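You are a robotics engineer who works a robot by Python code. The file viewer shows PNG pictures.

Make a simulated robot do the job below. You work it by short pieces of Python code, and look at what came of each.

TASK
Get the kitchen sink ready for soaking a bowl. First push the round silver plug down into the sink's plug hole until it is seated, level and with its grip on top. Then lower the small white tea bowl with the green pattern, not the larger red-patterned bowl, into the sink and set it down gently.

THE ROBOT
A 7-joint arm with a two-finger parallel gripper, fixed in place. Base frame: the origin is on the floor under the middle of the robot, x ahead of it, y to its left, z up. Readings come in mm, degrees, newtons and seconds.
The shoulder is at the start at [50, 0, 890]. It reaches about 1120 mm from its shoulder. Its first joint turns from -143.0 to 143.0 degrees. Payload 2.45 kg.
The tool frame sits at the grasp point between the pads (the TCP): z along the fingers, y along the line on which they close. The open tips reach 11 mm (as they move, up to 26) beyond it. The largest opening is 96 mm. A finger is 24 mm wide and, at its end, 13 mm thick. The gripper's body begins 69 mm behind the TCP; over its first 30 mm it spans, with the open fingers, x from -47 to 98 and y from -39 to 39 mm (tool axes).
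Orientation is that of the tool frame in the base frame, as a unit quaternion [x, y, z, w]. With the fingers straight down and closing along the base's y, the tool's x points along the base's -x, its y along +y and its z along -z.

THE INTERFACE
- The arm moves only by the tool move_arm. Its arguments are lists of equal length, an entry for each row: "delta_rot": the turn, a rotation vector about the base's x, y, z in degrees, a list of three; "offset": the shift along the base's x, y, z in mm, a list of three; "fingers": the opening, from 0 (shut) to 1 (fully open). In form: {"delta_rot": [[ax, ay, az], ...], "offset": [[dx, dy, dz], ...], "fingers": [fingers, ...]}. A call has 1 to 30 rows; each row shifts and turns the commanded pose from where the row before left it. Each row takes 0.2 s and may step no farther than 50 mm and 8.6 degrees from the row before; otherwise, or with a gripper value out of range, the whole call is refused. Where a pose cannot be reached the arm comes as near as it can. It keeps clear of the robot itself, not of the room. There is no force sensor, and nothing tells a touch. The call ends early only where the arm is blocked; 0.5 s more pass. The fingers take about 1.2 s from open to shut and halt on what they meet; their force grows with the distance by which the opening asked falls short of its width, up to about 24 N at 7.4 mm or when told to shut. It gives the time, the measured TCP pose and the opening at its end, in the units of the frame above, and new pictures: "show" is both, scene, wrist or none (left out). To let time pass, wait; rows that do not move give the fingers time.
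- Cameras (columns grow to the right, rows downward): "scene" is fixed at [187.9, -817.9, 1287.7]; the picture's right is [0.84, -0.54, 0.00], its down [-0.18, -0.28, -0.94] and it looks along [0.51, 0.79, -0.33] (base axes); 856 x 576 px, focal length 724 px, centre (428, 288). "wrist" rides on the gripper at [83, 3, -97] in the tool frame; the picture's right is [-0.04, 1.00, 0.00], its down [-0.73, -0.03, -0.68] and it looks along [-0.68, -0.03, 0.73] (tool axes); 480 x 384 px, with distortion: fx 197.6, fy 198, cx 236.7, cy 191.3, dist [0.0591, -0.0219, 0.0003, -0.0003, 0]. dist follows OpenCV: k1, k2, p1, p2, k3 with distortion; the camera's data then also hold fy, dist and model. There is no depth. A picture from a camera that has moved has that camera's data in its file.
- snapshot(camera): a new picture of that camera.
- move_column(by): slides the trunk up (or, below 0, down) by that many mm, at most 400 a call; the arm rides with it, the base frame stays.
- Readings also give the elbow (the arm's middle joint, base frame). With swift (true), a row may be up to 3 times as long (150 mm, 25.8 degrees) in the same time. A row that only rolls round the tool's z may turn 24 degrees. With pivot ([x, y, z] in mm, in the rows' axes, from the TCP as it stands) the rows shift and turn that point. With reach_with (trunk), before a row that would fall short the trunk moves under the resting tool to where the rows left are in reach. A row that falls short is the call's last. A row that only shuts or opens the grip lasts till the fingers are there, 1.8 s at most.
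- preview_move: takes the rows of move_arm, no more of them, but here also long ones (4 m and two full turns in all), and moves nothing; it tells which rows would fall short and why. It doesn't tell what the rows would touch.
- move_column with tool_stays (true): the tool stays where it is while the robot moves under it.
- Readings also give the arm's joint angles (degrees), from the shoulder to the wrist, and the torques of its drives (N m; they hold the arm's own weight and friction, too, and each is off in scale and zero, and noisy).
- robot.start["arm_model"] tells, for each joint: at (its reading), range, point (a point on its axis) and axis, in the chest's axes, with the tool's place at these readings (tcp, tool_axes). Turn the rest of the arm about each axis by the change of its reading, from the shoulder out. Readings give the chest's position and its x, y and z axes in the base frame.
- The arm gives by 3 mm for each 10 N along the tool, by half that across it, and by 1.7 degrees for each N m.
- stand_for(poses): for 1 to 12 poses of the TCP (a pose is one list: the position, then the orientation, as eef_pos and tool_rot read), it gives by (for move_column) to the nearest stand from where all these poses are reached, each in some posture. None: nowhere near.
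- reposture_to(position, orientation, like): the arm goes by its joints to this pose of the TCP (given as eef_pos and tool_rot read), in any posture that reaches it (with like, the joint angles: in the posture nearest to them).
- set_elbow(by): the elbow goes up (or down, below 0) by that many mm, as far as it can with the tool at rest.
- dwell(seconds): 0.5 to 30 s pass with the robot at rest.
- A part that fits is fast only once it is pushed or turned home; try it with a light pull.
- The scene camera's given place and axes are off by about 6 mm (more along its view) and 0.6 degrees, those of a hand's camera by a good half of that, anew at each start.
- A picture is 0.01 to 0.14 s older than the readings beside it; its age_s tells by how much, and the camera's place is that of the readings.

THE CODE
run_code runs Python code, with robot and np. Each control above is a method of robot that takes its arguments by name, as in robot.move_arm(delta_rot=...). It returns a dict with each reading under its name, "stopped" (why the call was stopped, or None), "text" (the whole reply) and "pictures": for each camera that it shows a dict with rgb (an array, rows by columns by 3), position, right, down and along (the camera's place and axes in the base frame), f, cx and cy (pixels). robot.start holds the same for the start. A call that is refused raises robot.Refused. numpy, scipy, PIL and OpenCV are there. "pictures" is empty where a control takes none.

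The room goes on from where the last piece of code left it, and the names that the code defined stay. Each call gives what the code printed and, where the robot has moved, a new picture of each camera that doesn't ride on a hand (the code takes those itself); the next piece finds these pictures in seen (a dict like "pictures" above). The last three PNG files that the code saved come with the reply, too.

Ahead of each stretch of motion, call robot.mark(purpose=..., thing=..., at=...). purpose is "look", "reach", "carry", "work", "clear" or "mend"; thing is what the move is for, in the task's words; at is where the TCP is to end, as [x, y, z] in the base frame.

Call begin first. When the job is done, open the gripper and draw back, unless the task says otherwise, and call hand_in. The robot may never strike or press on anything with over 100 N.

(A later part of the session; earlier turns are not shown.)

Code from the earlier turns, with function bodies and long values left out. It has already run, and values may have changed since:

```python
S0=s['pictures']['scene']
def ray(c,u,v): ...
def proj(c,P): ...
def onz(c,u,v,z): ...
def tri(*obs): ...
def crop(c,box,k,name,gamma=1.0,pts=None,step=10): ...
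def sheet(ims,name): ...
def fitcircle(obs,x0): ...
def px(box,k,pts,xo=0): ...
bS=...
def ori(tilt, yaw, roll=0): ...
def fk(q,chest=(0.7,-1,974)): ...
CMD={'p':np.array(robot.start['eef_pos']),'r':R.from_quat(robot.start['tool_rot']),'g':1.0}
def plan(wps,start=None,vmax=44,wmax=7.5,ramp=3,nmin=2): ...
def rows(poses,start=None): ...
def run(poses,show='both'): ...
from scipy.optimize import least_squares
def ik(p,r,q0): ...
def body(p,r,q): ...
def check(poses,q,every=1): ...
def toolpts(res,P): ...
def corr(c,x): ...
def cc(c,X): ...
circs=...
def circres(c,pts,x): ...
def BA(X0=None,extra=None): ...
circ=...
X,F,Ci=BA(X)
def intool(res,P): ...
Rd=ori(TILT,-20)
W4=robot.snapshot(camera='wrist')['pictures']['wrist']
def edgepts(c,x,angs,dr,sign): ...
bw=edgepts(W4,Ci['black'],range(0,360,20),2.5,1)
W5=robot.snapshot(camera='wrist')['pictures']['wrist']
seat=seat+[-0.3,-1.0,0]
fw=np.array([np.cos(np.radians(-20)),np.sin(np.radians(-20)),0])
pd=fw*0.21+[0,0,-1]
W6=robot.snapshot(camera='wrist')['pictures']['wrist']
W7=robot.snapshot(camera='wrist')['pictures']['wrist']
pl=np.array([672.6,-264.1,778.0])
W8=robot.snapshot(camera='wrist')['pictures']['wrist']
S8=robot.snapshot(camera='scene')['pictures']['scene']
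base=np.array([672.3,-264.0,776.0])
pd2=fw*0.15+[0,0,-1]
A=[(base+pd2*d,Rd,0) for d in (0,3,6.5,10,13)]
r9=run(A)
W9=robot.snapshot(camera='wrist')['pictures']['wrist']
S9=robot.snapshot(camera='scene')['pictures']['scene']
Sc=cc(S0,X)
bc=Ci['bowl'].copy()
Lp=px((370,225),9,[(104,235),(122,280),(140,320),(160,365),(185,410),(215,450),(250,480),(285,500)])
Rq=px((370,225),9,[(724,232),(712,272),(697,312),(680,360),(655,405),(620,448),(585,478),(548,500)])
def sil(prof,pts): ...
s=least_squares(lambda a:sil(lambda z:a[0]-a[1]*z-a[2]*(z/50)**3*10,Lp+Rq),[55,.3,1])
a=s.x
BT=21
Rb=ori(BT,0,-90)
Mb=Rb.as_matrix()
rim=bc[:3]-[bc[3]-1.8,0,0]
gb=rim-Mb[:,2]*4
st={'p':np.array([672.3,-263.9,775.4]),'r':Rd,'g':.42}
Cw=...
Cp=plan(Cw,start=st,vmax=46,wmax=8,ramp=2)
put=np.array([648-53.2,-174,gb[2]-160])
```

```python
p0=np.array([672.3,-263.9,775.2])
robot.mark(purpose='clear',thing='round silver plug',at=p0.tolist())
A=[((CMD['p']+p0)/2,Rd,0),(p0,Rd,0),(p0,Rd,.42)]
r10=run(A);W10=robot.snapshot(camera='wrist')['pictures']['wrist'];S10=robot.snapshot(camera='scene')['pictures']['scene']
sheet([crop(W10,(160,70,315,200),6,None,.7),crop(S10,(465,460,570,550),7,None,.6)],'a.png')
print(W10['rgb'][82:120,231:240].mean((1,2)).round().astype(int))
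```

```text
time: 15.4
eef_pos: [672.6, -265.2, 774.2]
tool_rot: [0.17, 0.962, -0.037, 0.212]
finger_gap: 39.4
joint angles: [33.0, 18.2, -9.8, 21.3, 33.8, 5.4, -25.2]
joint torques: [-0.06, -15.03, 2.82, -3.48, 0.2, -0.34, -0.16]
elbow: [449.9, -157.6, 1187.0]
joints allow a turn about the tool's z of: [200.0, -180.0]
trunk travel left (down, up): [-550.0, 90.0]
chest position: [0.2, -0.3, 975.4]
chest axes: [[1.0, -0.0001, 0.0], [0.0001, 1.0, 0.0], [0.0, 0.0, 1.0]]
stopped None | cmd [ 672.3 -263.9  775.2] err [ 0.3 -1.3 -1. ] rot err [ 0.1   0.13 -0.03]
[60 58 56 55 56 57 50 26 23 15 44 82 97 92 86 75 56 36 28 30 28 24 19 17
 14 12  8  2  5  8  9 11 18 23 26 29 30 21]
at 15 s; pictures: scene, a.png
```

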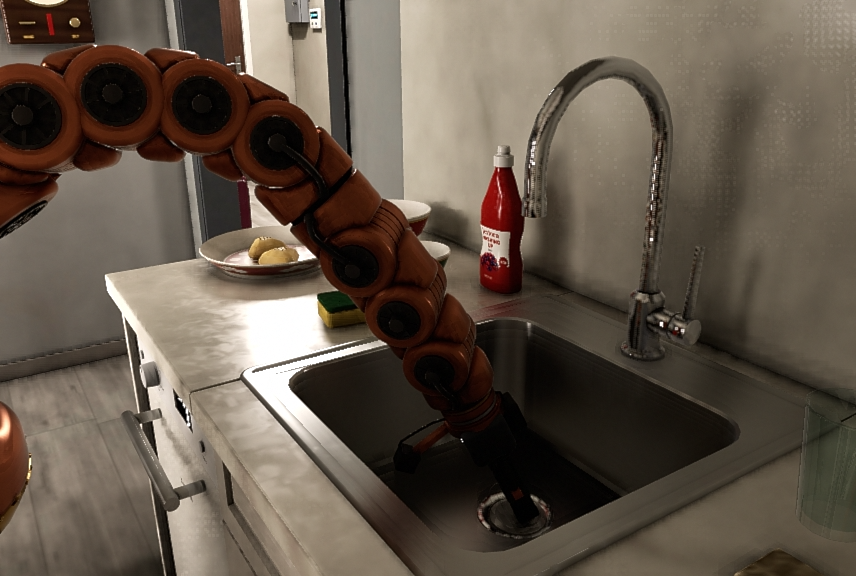

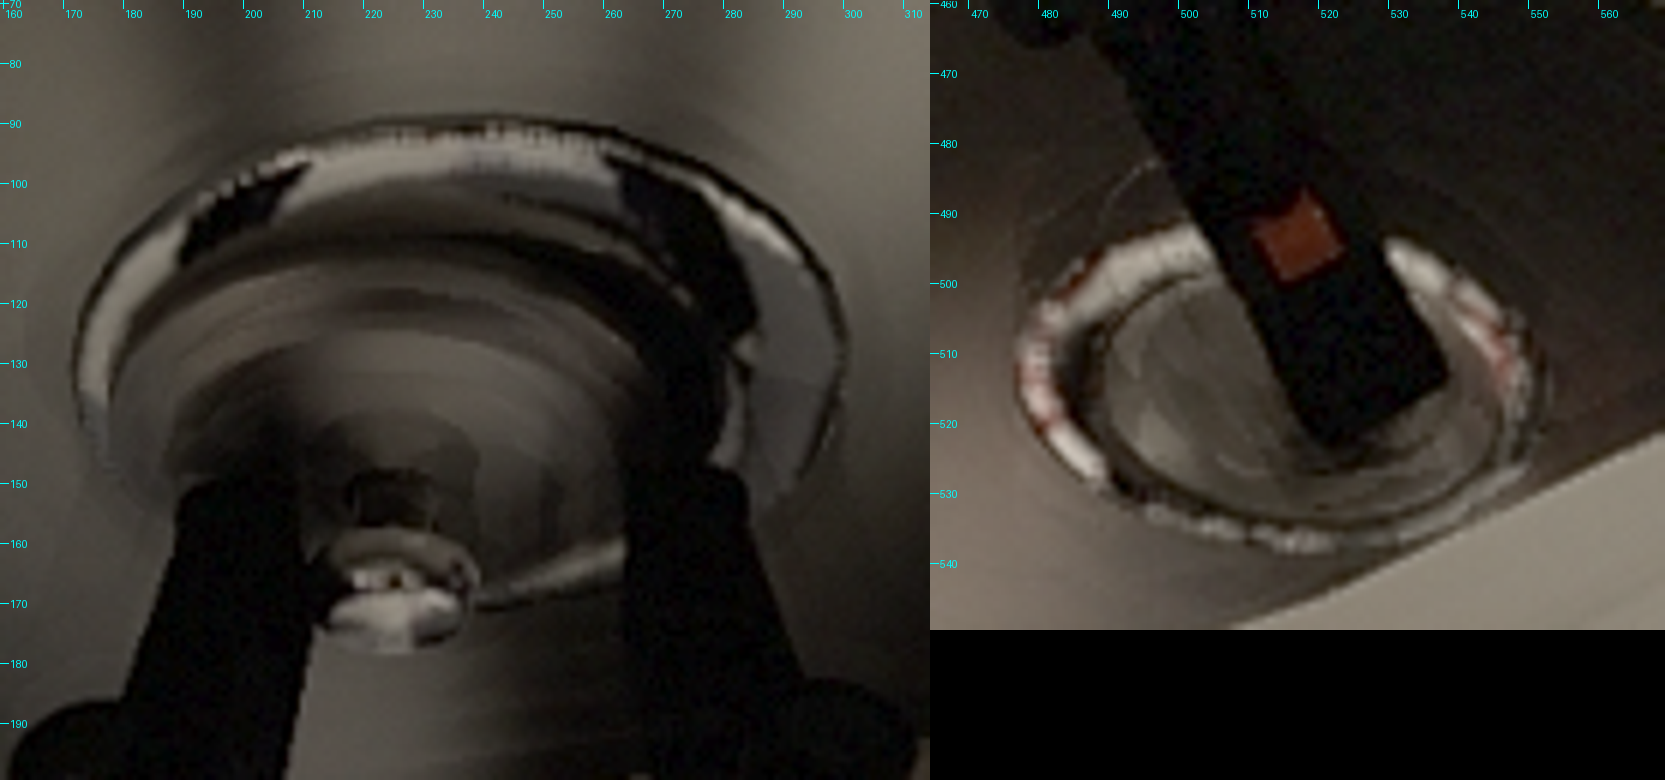

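```python
p1=np.array([672.2,-263.9,778.6])
robot.mark(purpose='mend',thing='round silver plug',at=p1.tolist())
A=[(p1,Rd,.42),(p1,Rd,.38),(p1,Rd,0)]
r11=run(A);W11=robot.snapshot(camera='wrist')['pictures']['wrist'];S11=robot.snapshot(camera='scene')['pictures']['scene']
sheet([crop(W11,(160,70,315,200),6,None,.7),crop(S11,(465,460,570,550),7,None,.6)],'a.png')
print(W11['rgb'][82:120,231:240].mean((1,2)).round().astype(int))
```

```text
time: 16.6
eef_pos: [670.2, -263.9, 779.1]
tool_rot: [0.169, 0.962, -0.037, 0.212]
finger_gap: 20.5
joint angles: [32.8, 18.0, -9.6, 21.4, 33.8, 5.4, -25.3]
joint torques: [-0.11, -14.71, 2.51, -3.88, 0.22, -0.11, -0.15]
elbow: [448.6, -156.5, 1188.6]
joints allow a turn about the tool's z of: [200.0, -180.0]
trunk travel left (down, up): [-550.0, 90.0]
chest position: [0.1, -0.3, 975.5]
chest axes: [[1.0, 0.0, 0.0], [0.0, 1.0, 0.0], [0.0, 0.0, 1.0]]
stopped None | cmd [ 672.2 -263.9  778.6] err [-2.   0.   0.5] rot err [0.08 0.13 0.08]
[46 47 42 26 29 30 53 83 99 98 96 87 64 43 35 30 25 20 18 16 11 10  8  6
  9  9 11 17 20 22 24 25 16 14 15 16 21 24]
at 17 s; pictures: scene, a.png
```

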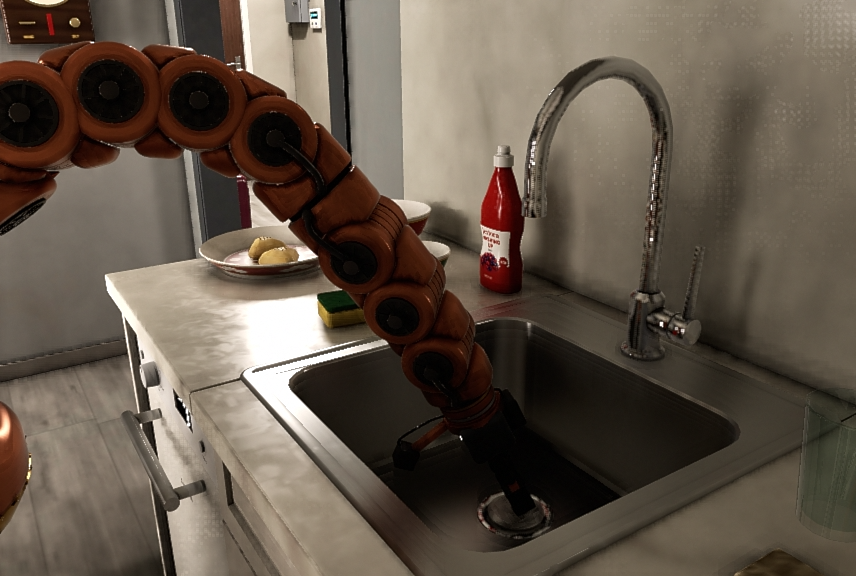

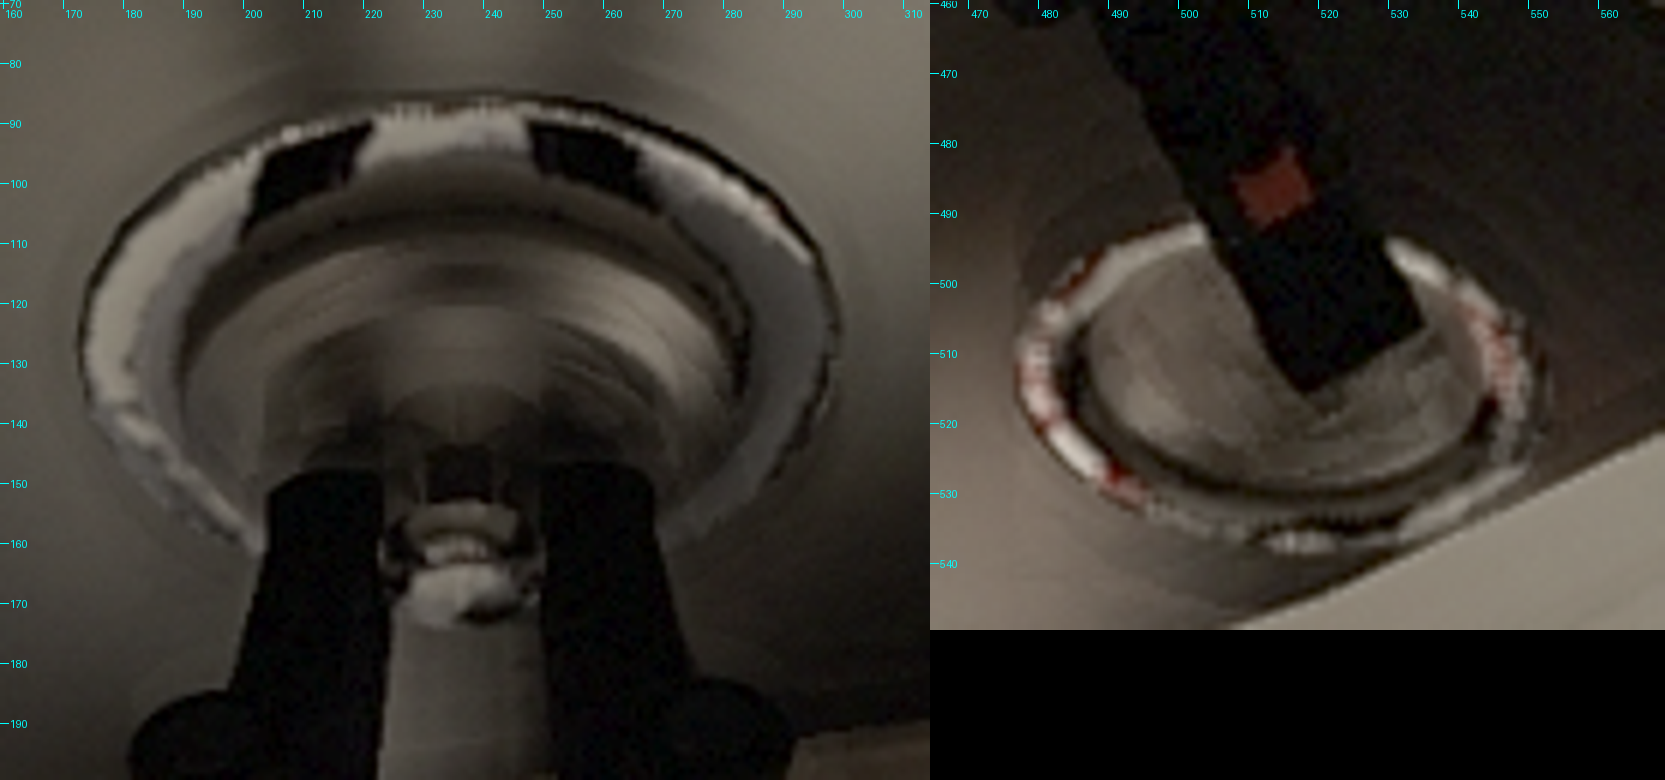

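```python
robot.mark(purpose='mend',thing='round silver plug',at=p1.tolist())
A=[(p1+pd2*2.5,Rd,0),(p1+pd2*4.5,Rd,0),(p1+pd2*4.5,Rd,0),(p1+pd2*4.5,Rd,0),(p1+pd2*2,Rd,0),(p1+[0,0,-.3],Rd,0)]
r12=run(A);W12=robot.snapshot(camera='wrist')['pictures']['wrist'];S12=robot.snapshot(camera='scene')['pictures']['scene']
sheet([crop(W12,(160,70,315,200),6,None,.7),crop(S12,(465,460,570,550),7,None,.6)],'a.png')
print(W12['rgb'][82:120,231:240].mean((1,2)).round().astype(int))
```

```text
time: 17.9
eef_pos: [670.6, -264.0, 779.0]
tool_rot: [0.168, 0.962, -0.036, 0.214]
finger_gap: 20.5
joint angles: [32.7, 18.0, -9.6, 21.4, 33.7, 5.4, -25.4]
joint torques: [0.37, -12.54, 1.29, -2.97, 0.2, 0.28, -0.06]
elbow: [448.6, -158.1, 1186.8]
joints allow a turn about the tool's z of: [200.0, -180.0]
trunk travel left (down, up): [-550.0, 90.0]
chest position: [0.1, -0.3, 975.4]
chest axes: [[1.0, 0.0, 0.0], [0.0, 1.0, 0.0], [0.0, 0.0, 1.0]]
stopped None | cmd [ 672.2 -263.9  778.3] err [-1.6 -0.1  0.7] rot err [ 0.12 -0.1   0.22]
[ 48  49  34  28  24  20  61  94 102  96  92  78  54  38  37  32  26  21
  19  16  12   9   5   6   9  10  12  17  19  22  24  25  16  15  15  17
  22  25]
at 18 s; pictures: scene, a.png
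```

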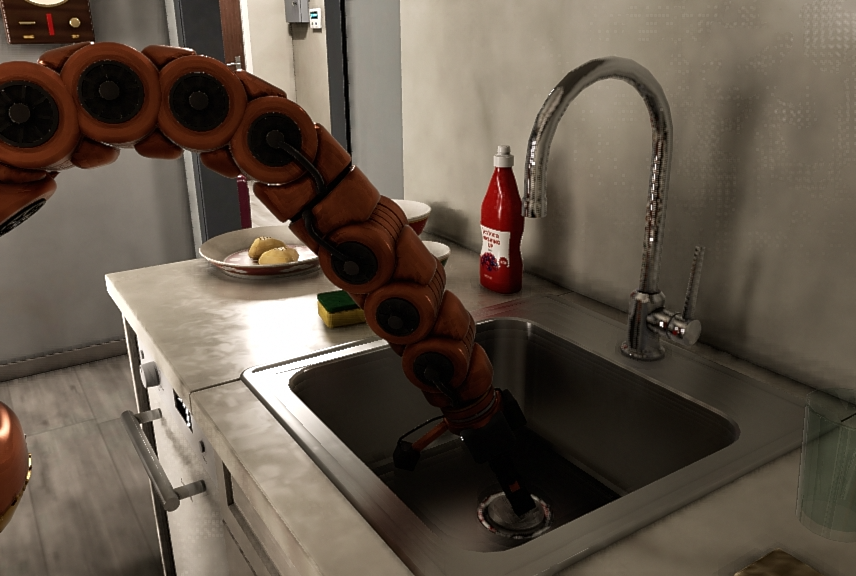

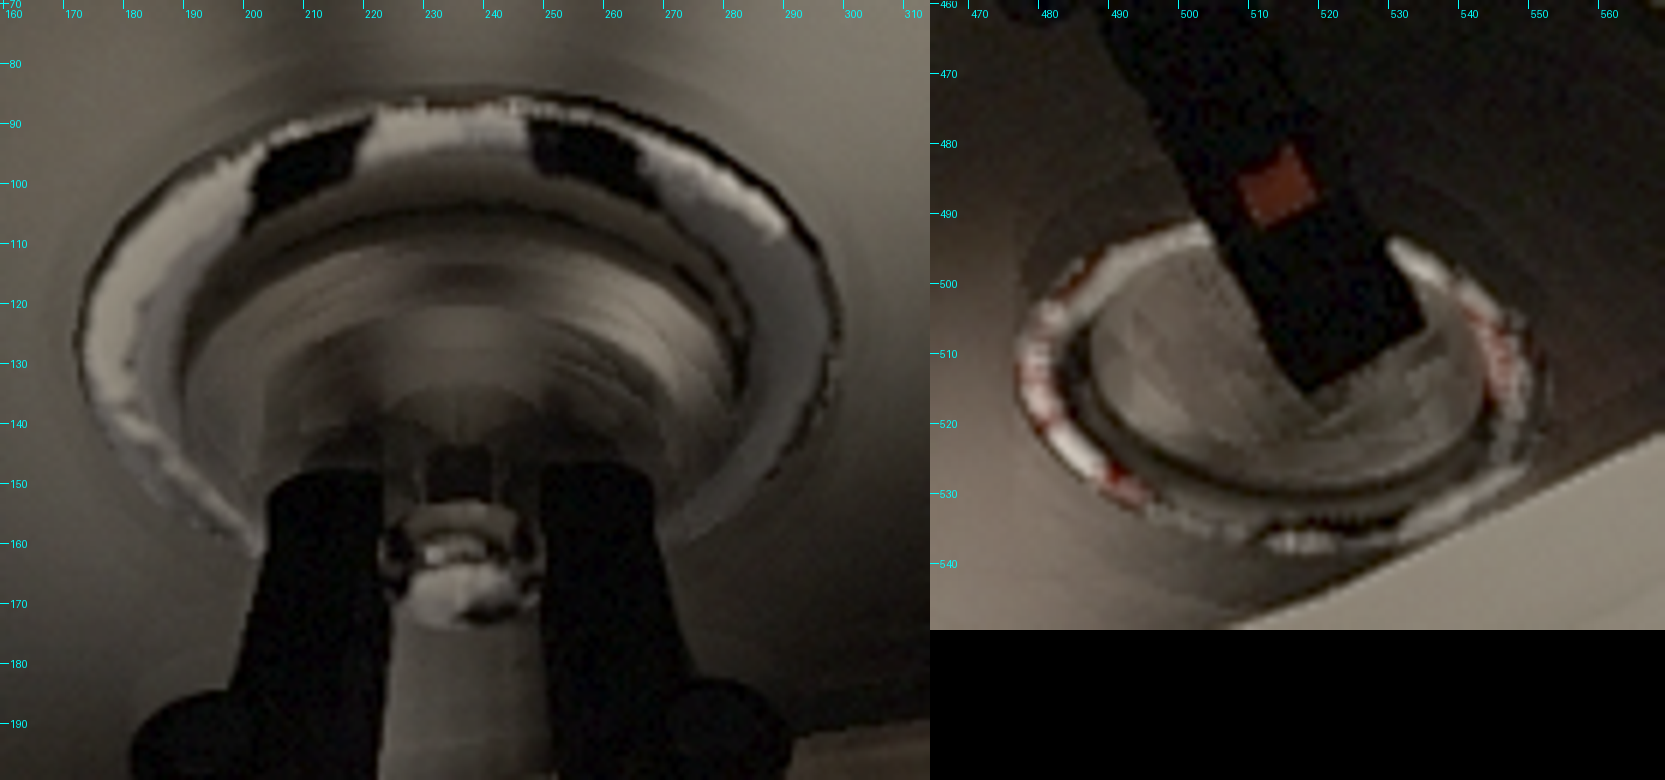

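```python
robot.mark(purpose='clear',thing='round silver plug',at=(p1+[0,0,1]).tolist())
A=[(p1+[0,0,.2],Rd,.28),(p1+[0,0,1],Rd,.42),(p1+[0,0,1],Rd,.42)]
r13=run(A);W13=robot.snapshot(camera='wrist')['pictures']['wrist'];S13=robot.snapshot(camera='scene')['pictures']['scene']
sheet([crop(W13,(160,70,315,200),6,None,.7),crop(S13,(465,460,570,550),7,None,.6)],'a.png')
print(W13['rgb'][80:120,231:240].mean((1,2)).round().astype(int))
```

```text
time: 19.1
eef_pos: [672.0, -263.8, 780.9]
tool_rot: [0.168, 0.962, -0.036, 0.214]
finger_gap: 40.0
joint angles: [32.7, 18.0, -9.5, 21.4, 33.7, 5.4, -25.3]
joint torques: [0.1, -15.37, 2.74, -3.71, 0.23, -0.32, -0.12]
elbow: [446.9, -157.5, 1188.8]
joints allow a turn about the tool's z of: [200.0, -180.0]
trunk travel left (down, up): [-550.0, 90.0]
chest position: [0.1, -0.3, 975.5]
chest axes: [[1.0, 0.0, 0.0], [0.0, 1.0, 0.0], [0.0, 0.0, 1.0]]
stopped None | cmd [ 672.2 -263.9  779.6] err [-0.2  0.1  1.3] rot err [ 0.12 -0.1   0.22]
[58 59 58 36 26 28 38 75 93 98 94 91 79 54 38 35 32 26 19 18 15 11  8  4
  5  8  9 10 16 20 22 25 30 15 15 16 18 22 26 28]
at 19 s; pictures: scene, a.png
```

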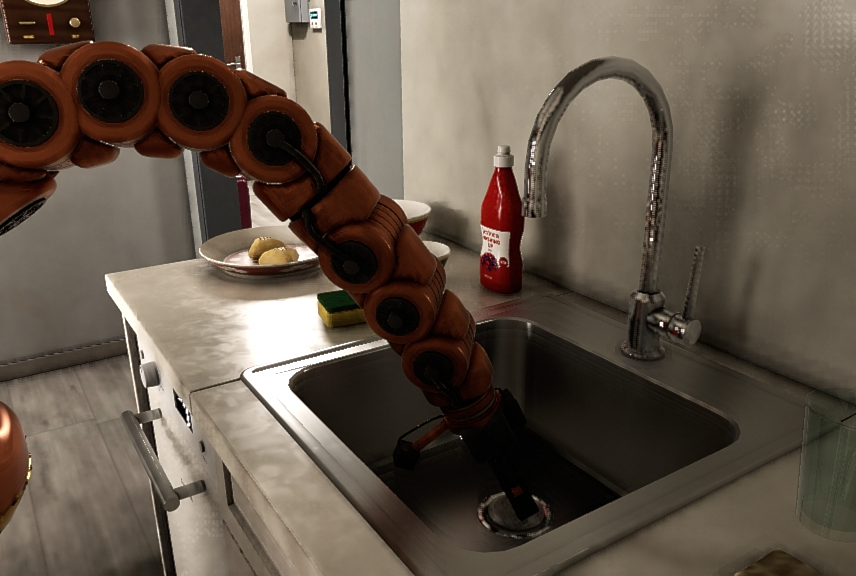

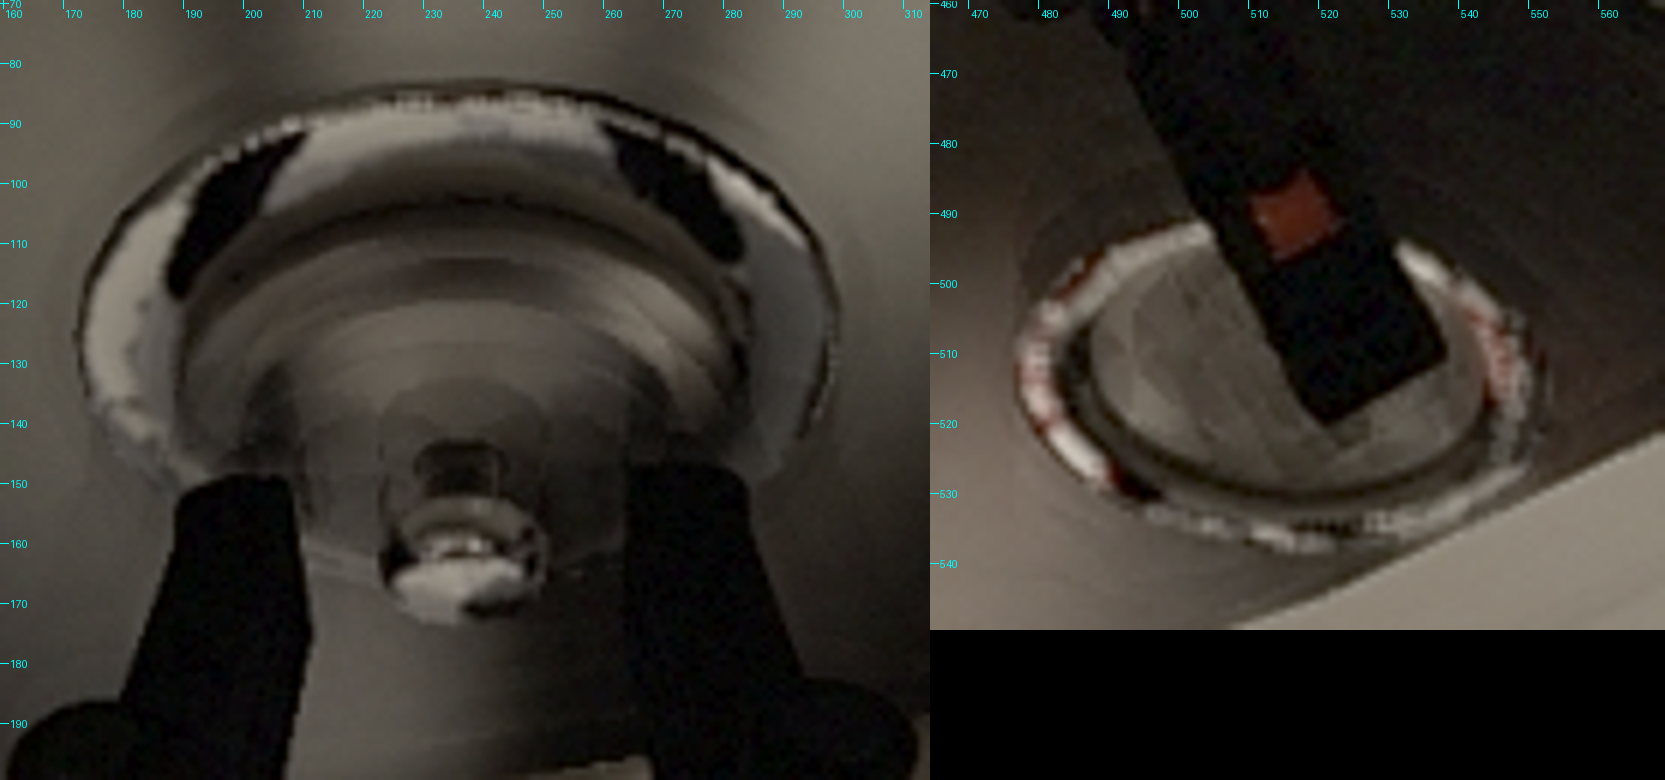

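```python
Cw=[(CMD['p']+[-7,2.5,30],Rd,.42),([654,-215,888],ori(24,-15,-18),.42),([650,-110,985],ori(23,-8,-45),.42),([674,40,1035],ori(22,-2,-78),.42),(gb-Mb[:,2]*62,Rb,.42)]
Cp=plan(Cw,vmax=46,wmax=8,ramp=2)
q=check(Cp,np.array(r13['joint angles']),every=2)
pv=robot.preview_move(**rows(Cp));print(len(Cp),pv['text'])
if 'every row is in reach' in pv['text']:
    robot.mark(purpose='reach',thing='small white tea bowl with the green pattern',at=gb.round(1).tolist())
    r14=run(Cp);W14=robot.snapshot(camera='wrist')['pictures']['wrist'];S14=robot.snapshot(camera='scene')['pictures']['scene']
    crop(W14,(0,0,480,384),3,'w.png',.8,pts=proj(cc(W14,X),circ(bc)),step=20)
    sheet([crop(S14,(340,170,470,300),6,None,.7,pts=proj(cc(S14,X),circ(bc))),crop(S14,(465,470,570,550),7,None,.6)],'a.png')
```

```text
0 [ 668. -263.  797.] q [32. 22. -6. 11.  7. 15. -2.] e 0.0 tap,bottle,rim [ 77. 293.  63.] elbow [ 418. -168. 1156.]
2 [ 658. -241.  855.] q [ 31.  19.  -7.  14.  11.  15. -14.] e 0.0 tap,bottle,rim [ 56. 283.  37.] elbow [ 411. -152. 1219.]
4 [ 654. -210.  895.] q [ 28.  16.  -7.  15.  13.  15. -28.] e 0.0 tap,bottle,rim [ 62. 265.  52.] elbow [ 405. -131. 1259.]
6 [ 651. -165.  944.] q [ 24.  14.  -7.  16.  14.  16. -41.] e 0.0 tap,bottle,rim [ 81. 240.  87.] elbow [ 394.  -97. 1302.]
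8 [ 650. -113.  983.] q [ 19.  12.  -7.  17.  14.  17. -51.] e 0.0 tap,bottle,rim [112. 214. 105.] elbow [ 383.  -60. 1332.]
10 [ 654.  -59. 1011.] q [ 14.  11.  -7.  17.  13.  18. -61.] e 0.0 tap,bottle,rim [146. 190. 132.] elbow [ 375.  -24. 1348.]
12 [ 665.   -0. 1031.] q [  9.  11.  -8.  16.  12.  20. -68.] e 0.0 tap,bottle,rim [163. 165. 167.] elbow [ 374.   12. 1350.]
14 [ 684.   73. 1031.] q [  3.  12.  -9.  13.  10.  23. -74.] e 0.0 tap,bottle,rim [207. 147. 203.] elbow [ 385.   50. 1328.]
16 [ 703.  120. 1017.] q [ -0.  14.  -9.  10.   8.  25. -76.] e 0.0 tap,bottle,rim [246. 141. 210.] elbow [ 401.   72. 1294.]
17 every row is in reach
time: 23.0
eef_pos: [701.9, 120.6, 1016.2]
tool_rot: [-0.694, 0.697, -0.13, 0.127]
finger_gap: 40.0
joint angles: [1.5, 12.0, -11.0, 16.4, 14.4, 18.8, -80.6]
joint torques: [-0.17, -12.91, 4.52, -5.62, -0.09, -0.06, -0.14]
elbow: [397.9, 94.1, 1334.1]
joints allow a turn about the tool's z of: [250.0, -100.0]
trunk travel left (down, up): [-550.0, 90.0]
chest position: [-0.0, -0.2, 975.9]
chest axes: [[1.0, 0.0, 0.0001], [0.0, 1.0, -0.0001], [-0.0001, 0.0001, 1.0]]
stopped None | cmd [ 703.4  119.5 1016.7] err [-1.5  1.1 -0.5] rot err [-0.19  0.06 -0.28]
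at 23 s; pictures: scene, w.png, a.png
```

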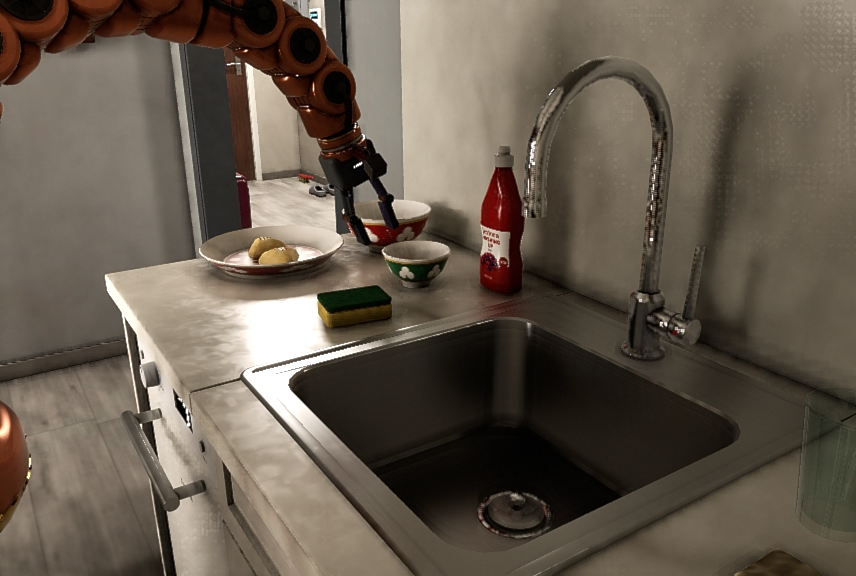

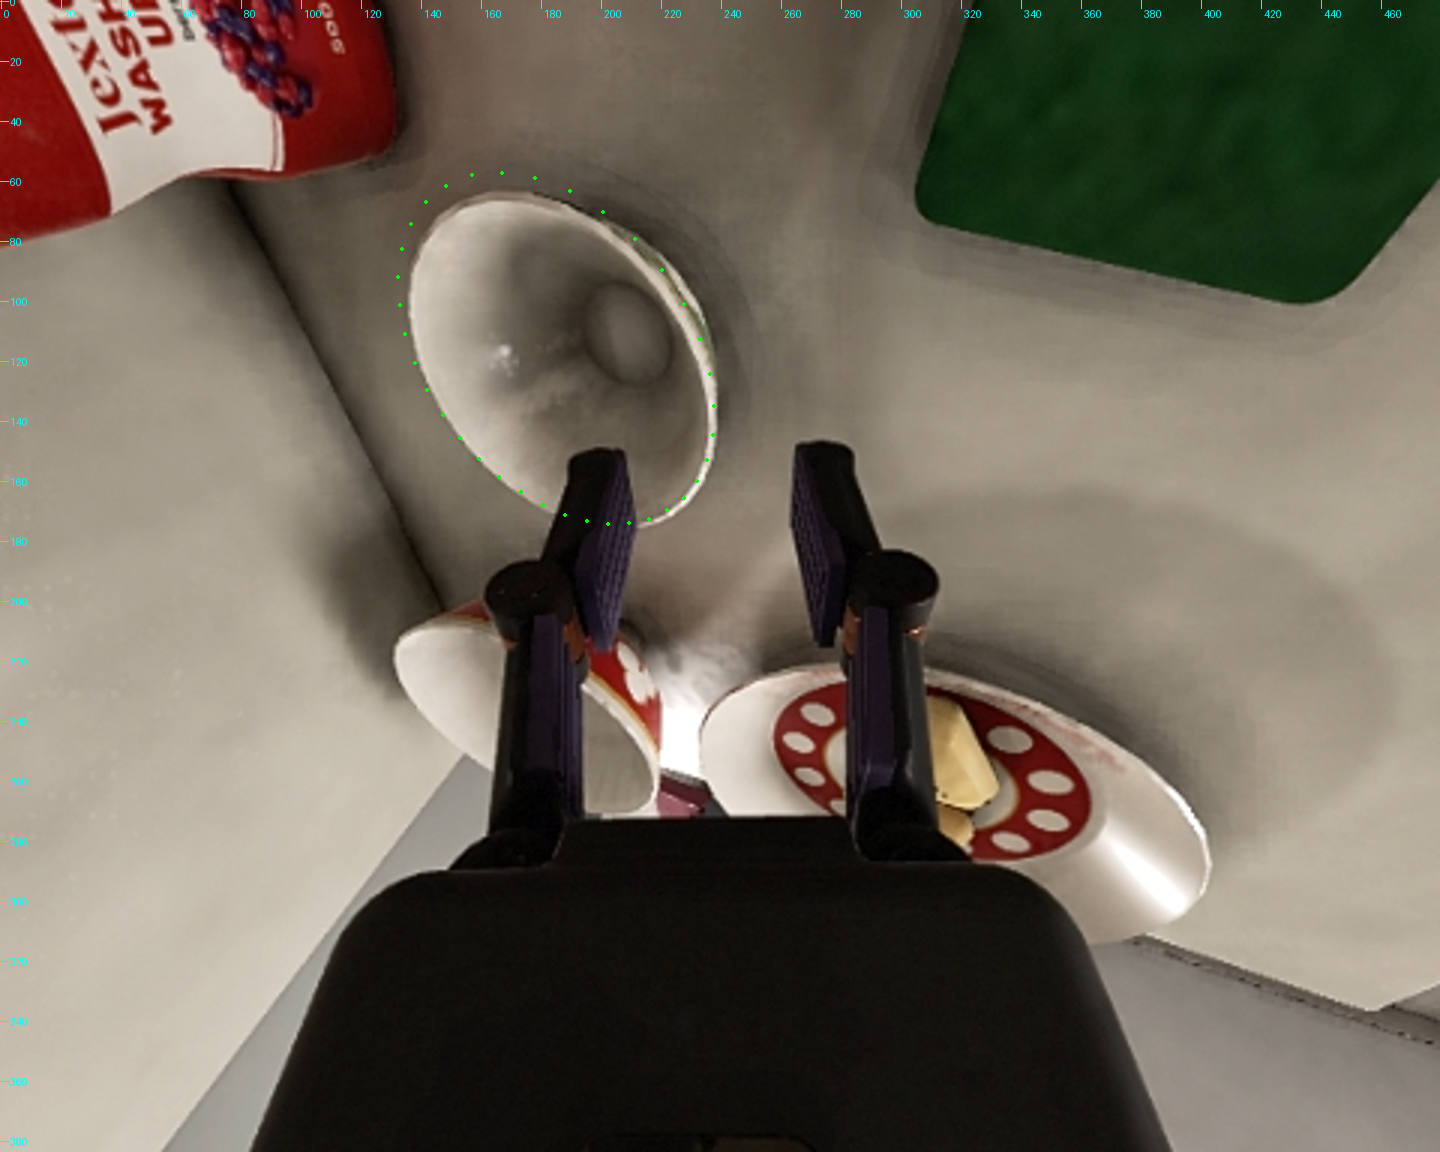

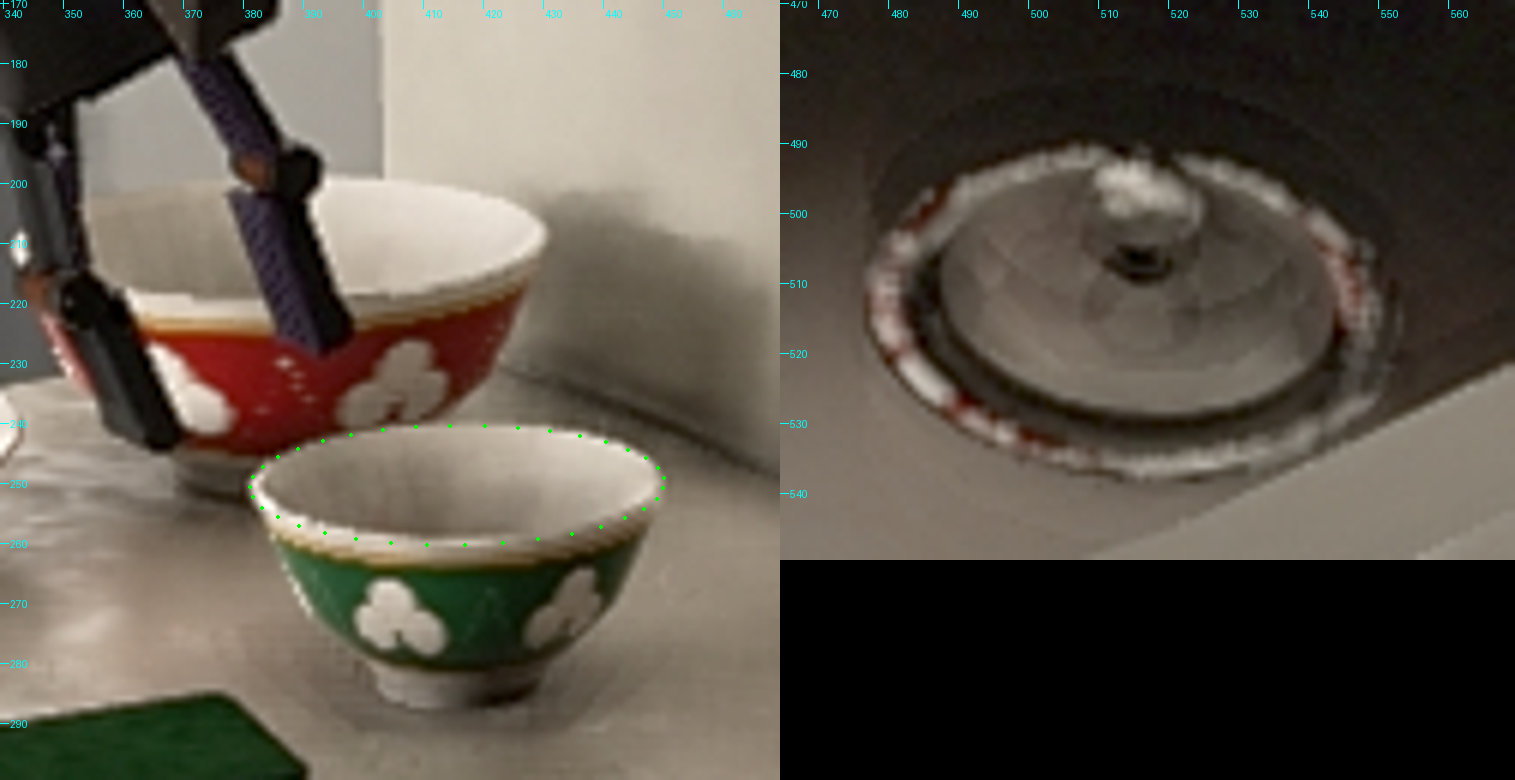

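```python
bW14=px((0,0),3,[(409,300),(416,252),(440,215),(470,197),(505,191),(545,196),(590,216),(718,415),(714,465),(697,502),(670,522),(645,527),(530,500),(480,462),(440,405),(416,345)])
circs['bowl'][0].append((W14,bW14))
circs['black'][0].append((W4,[p for i,p in enumerate(bw) if i not in (11,)]))
X2,F2,Ci2=BA(X)
print('direct',fitcircle([(cc(S0,X),bS),(cc(W14,X),bW14)],bc))
print('wrist only',fitcircle([(cc(W14,X),bW14)],bc))
bc2=Ci2['bowl']
crop(W14,(120,45,260,190),7,'w.png',.9,pts=proj(cc(W14,X2),circ(bc2)))
```

```text
cams [10.33 -0.37  0.44 -0.22 -0.06  0.37  0.3   0.32 -1.86 -0.06  0.12 -0.09] rms 0.44
known res [ 0.6 -0.1 -0.   0.1  1.2 -0.2  0.6 -0.1  0.6  0.3  0.1  0.6 -0.5  0.5
  0.2  0.3 -0. ]
dot [ 859.  -322.2  951.1] +- [1.4 1.5 1.1]
seam [965.3 -47.4 897.4] +- [3.2 1.7 2.1]
lab [868.7  -5.3 944.9] +- [3.6 2.5 2.4]
ml [857.   30.3 921.6] +- [4.4 4.  3.6]
fresh [8.608e+02 9.000e-01 9.524e+02] +- [3.9 2.9 2.5]
knob [ 875.7 -128.3  923.4] +- [1.8 0.8 1.4]
stem [ 875.3 -128.7  911. ] +- [2.  1.  1.6]
knob0 [ 879.  -100.   923.4] +- [3.3 3.  1.4]
dome [ 675.9 -264.4  739.6] +- [3.6 3.4 4.1]
seamf [366.7 -51.4 896.5] +- [1.6 3.5 3. ]
bowl [780.1 123.4 954.   55.4] +- [1.4 1.2 1.6 0.6]
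disc0 [880.8 -99.1 905.5  34. ] +- [2.1 1.9 1.1 0.5]
disc [ 875.8 -129.7  905.5   33.9] +- [1.2 0.7 1.  0.4]
ring [ 677.1 -263.3  736.7   44.8] +- [2.4 2.  2.7 0.6]
black [ 678.3 -263.8  736.8   31.5] +- [1.2 0.7 1.5 0.4]
tap [ 876.7 -264.9  900.6   28. ] +- [1.3 1.2 1.  0.7]
direct (array([779.9, 123.9, 953.6,  55.3]), np.float64(0.67))
wrist only (array([747.1,  99.6, 996.5,  39.7]), np.float64(0.42))
at 23 s; pictures: w.png
```

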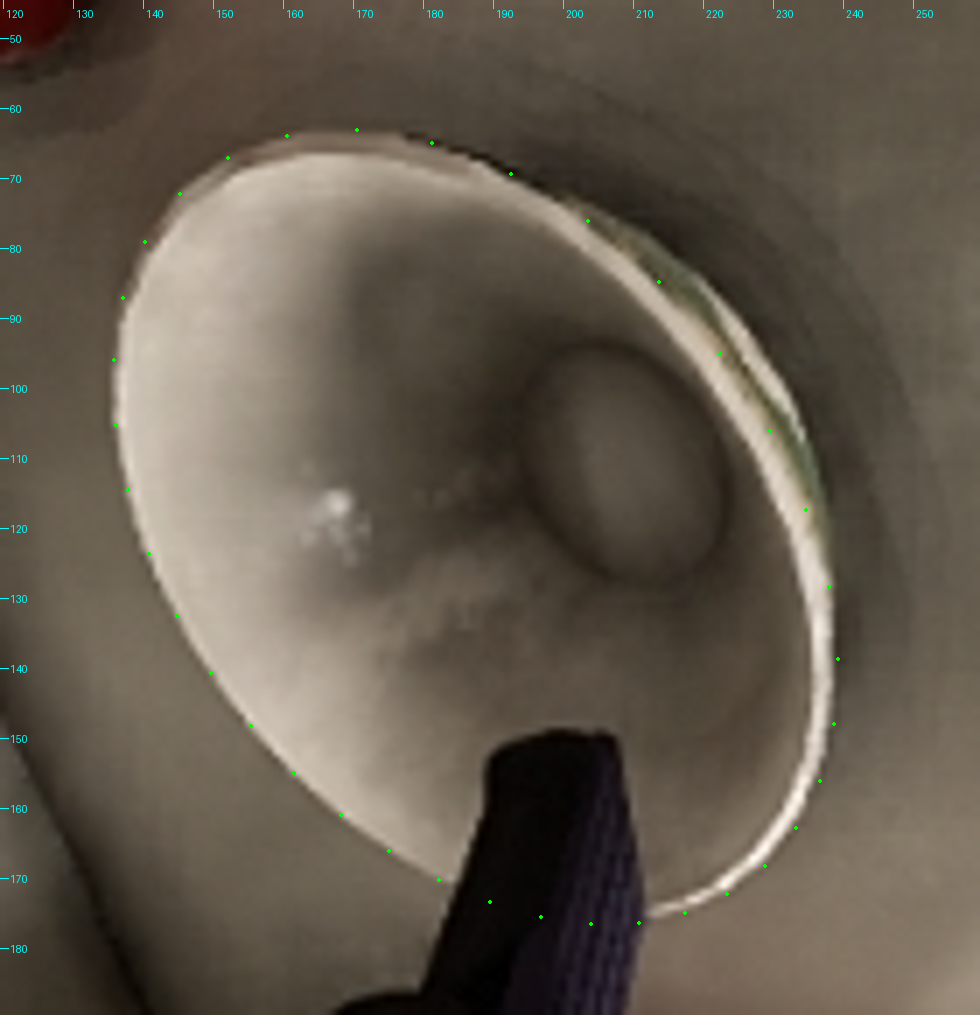

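```python
X=X2;bc=np.array([780,123.6,953.9,55.3])
BT=19;Rb=ori(BT,0,-90);Mb=Rb.as_matrix()
rim=bc[:3]-[53.1,0,0];gb=rim-Mb[:,2]*2.5+[.6,-.5,.2]
A=plan([(gb-Mb[:,2]*32,Rb,.38),(gb,Rb,.30)],vmax=22,ramp=2)+[(gb,Rb,0.0)]
pv=robot.preview_move(**rows(A));print(len(A),pv['text'])
if 'every row is in reach' in pv['text']:
    robot.mark(purpose='reach',thing='small white tea bowl with the green pattern',at=gb.round(1).tolist())
    r15=run(A);W15=robot.snapshot(camera='wrist')['pictures']['wrist'];S15=robot.snapshot(camera='scene')['pictures']['scene']
    sheet([crop(W15,(70,60,300,280),4,None,.8,pts=proj(cc(W15,X),circ(bc))),crop(S15,(355,210,465,300),6,None,.7,pts=proj(cc(S15,X),circ(bc)))],'a.png')
```

```text
6 every row is in reach
time: 25.1
eef_pos: [727.3, 122.5, 957.8]
tool_rot: [-0.695, 0.699, -0.121, 0.12]
finger_gap: 6.7
joint angles: [2.3, 14.7, -11.4, 15.5, 13.2, 17.7, -79.1]
joint torques: [-1.25, -8.75, 2.45, 0.41, 0.43, 2.45, -0.18]
elbow: [434.6, 95.5, 1290.9]
joints allow a turn about the tool's z of: [250.0, -90.0]
trunk travel left (down, up): [-550.0, 90.0]
chest position: [0.1, -0.3, 975.9]
chest axes: [[1.0, -0.0001, 0.0], [0.0001, 1.0, 0.0], [0.0, 0.0, 1.0]]
stopped None | cmd [726.7 123.1 956.5] err [ 0.6 -0.6  1.3] rot err [-0.03 -0.62 -0.33]
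at 25 s; pictures: scene, a.png
```

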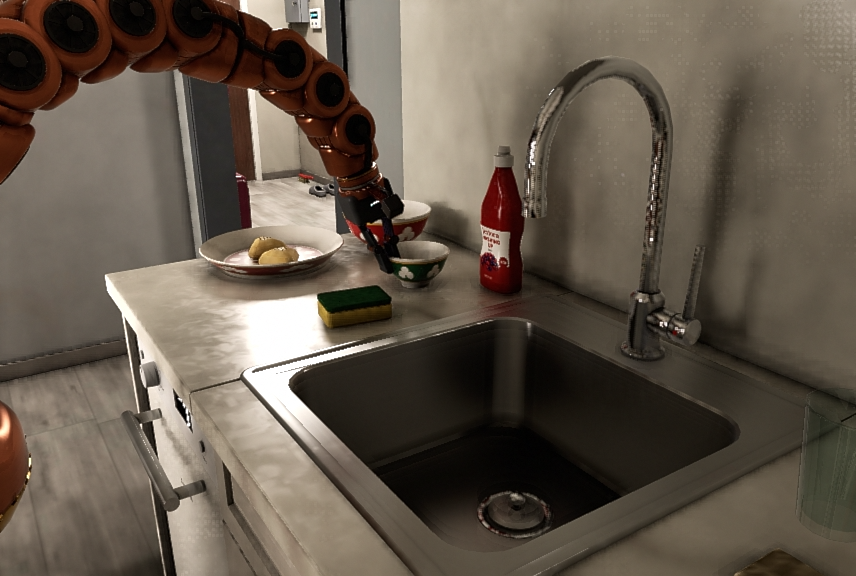

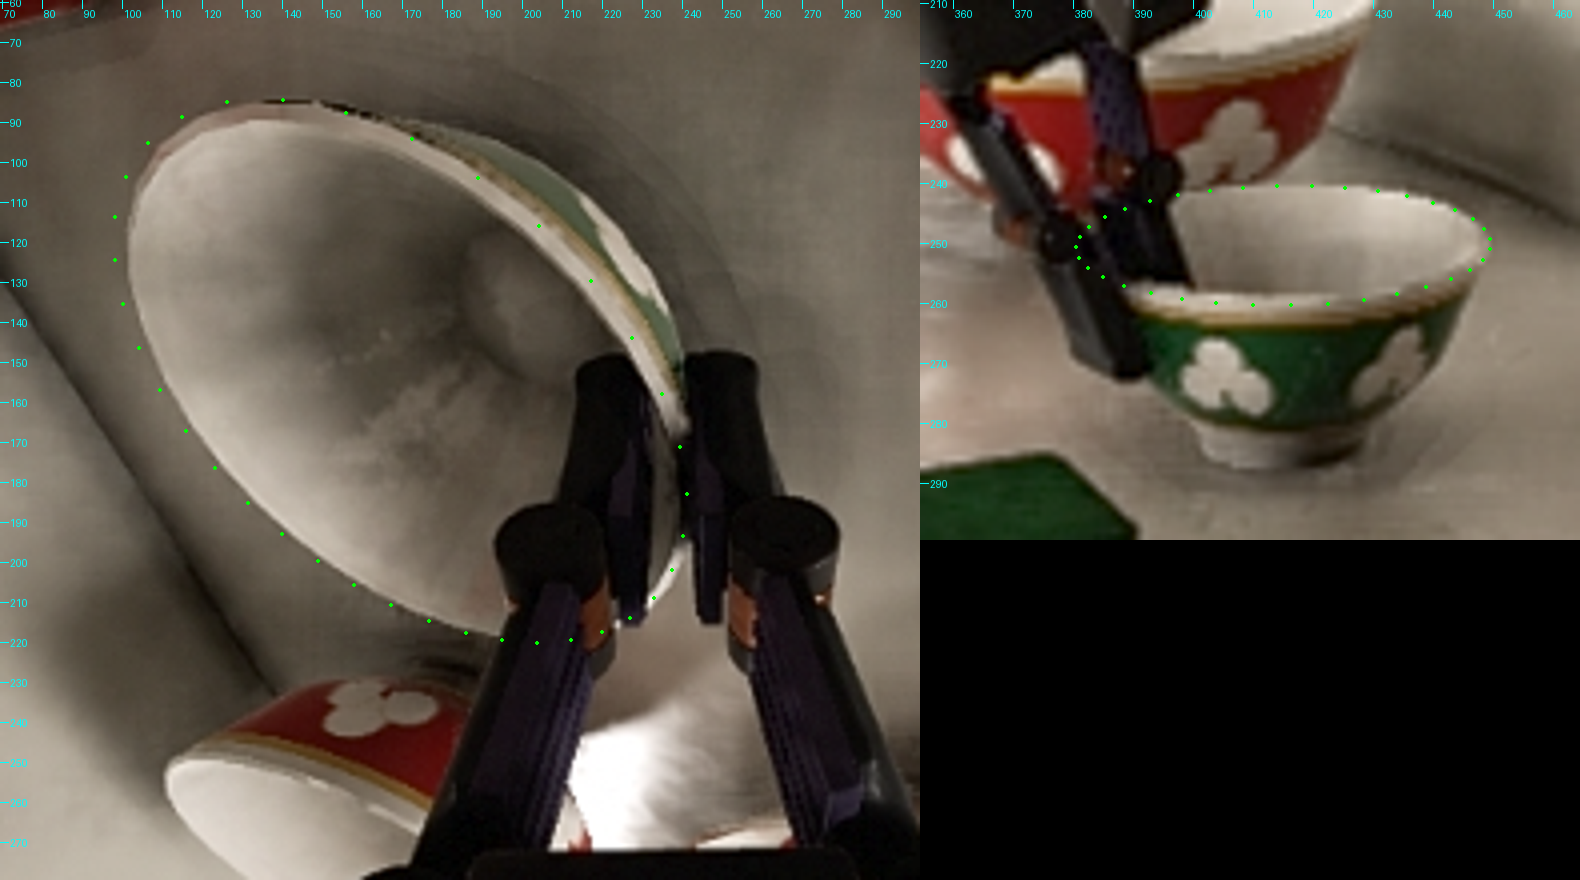

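```python
put=np.array([648-53.1,-174,gb[2]-160])
robot.mark(purpose='carry',thing='small white tea bowl with the green pattern',at=put.round(1).tolist())
A=plan([(gb+[-1,-1,18],Rb,0),(gb+[-6,-10,42],Rb,0)],vmax=16,ramp=2)
r16=run(A);W16=robot.snapshot(camera='wrist')['pictures']['wrist'];S16=robot.snapshot(camera='scene')['pictures']['scene']
rimT=np.array([intool(r15,p) for p in circ(bc)])
sheet([crop(W16,(70,60,300,280),4,None,.8,pts=proj(cc(W16,X),toolpts(r16,rimT))),crop(S16,(355,190,465,300),6,None,.7,pts=proj(cc(S16,X),toolpts(r16,rimT)))],'a.png')
```

```text
time: 26.5
eef_pos: [718.8, 112.6, 998.9]
tool_rot: [-0.696, 0.699, -0.118, 0.117]
finger_gap: 6.0
joint angles: [2.5, 13.7, -10.5, 14.9, 12.7, 19.8, -80.4]
joint torques: [0.59, -16.11, 4.27, -6.78, -0.3, -0.94, -0.09]
elbow: [420.3, 85.1, 1319.0]
joints allow a turn about the tool's z of: [250.0, -90.0]
trunk travel left (down, up): [-550.0, 90.0]
chest position: [0.1, -0.2, 975.8]
chest axes: [[1.0, 0.0, 0.0], [0.0, 1.0, -0.0001], [0.0, 0.0001, 1.0]]
stopped None | cmd [720.7 113.1 998.5] err [-1.9 -0.5  0.4] rot err [-0.04 -0.12 -0.25]
at 27 s; pictures: scene, a.png
```

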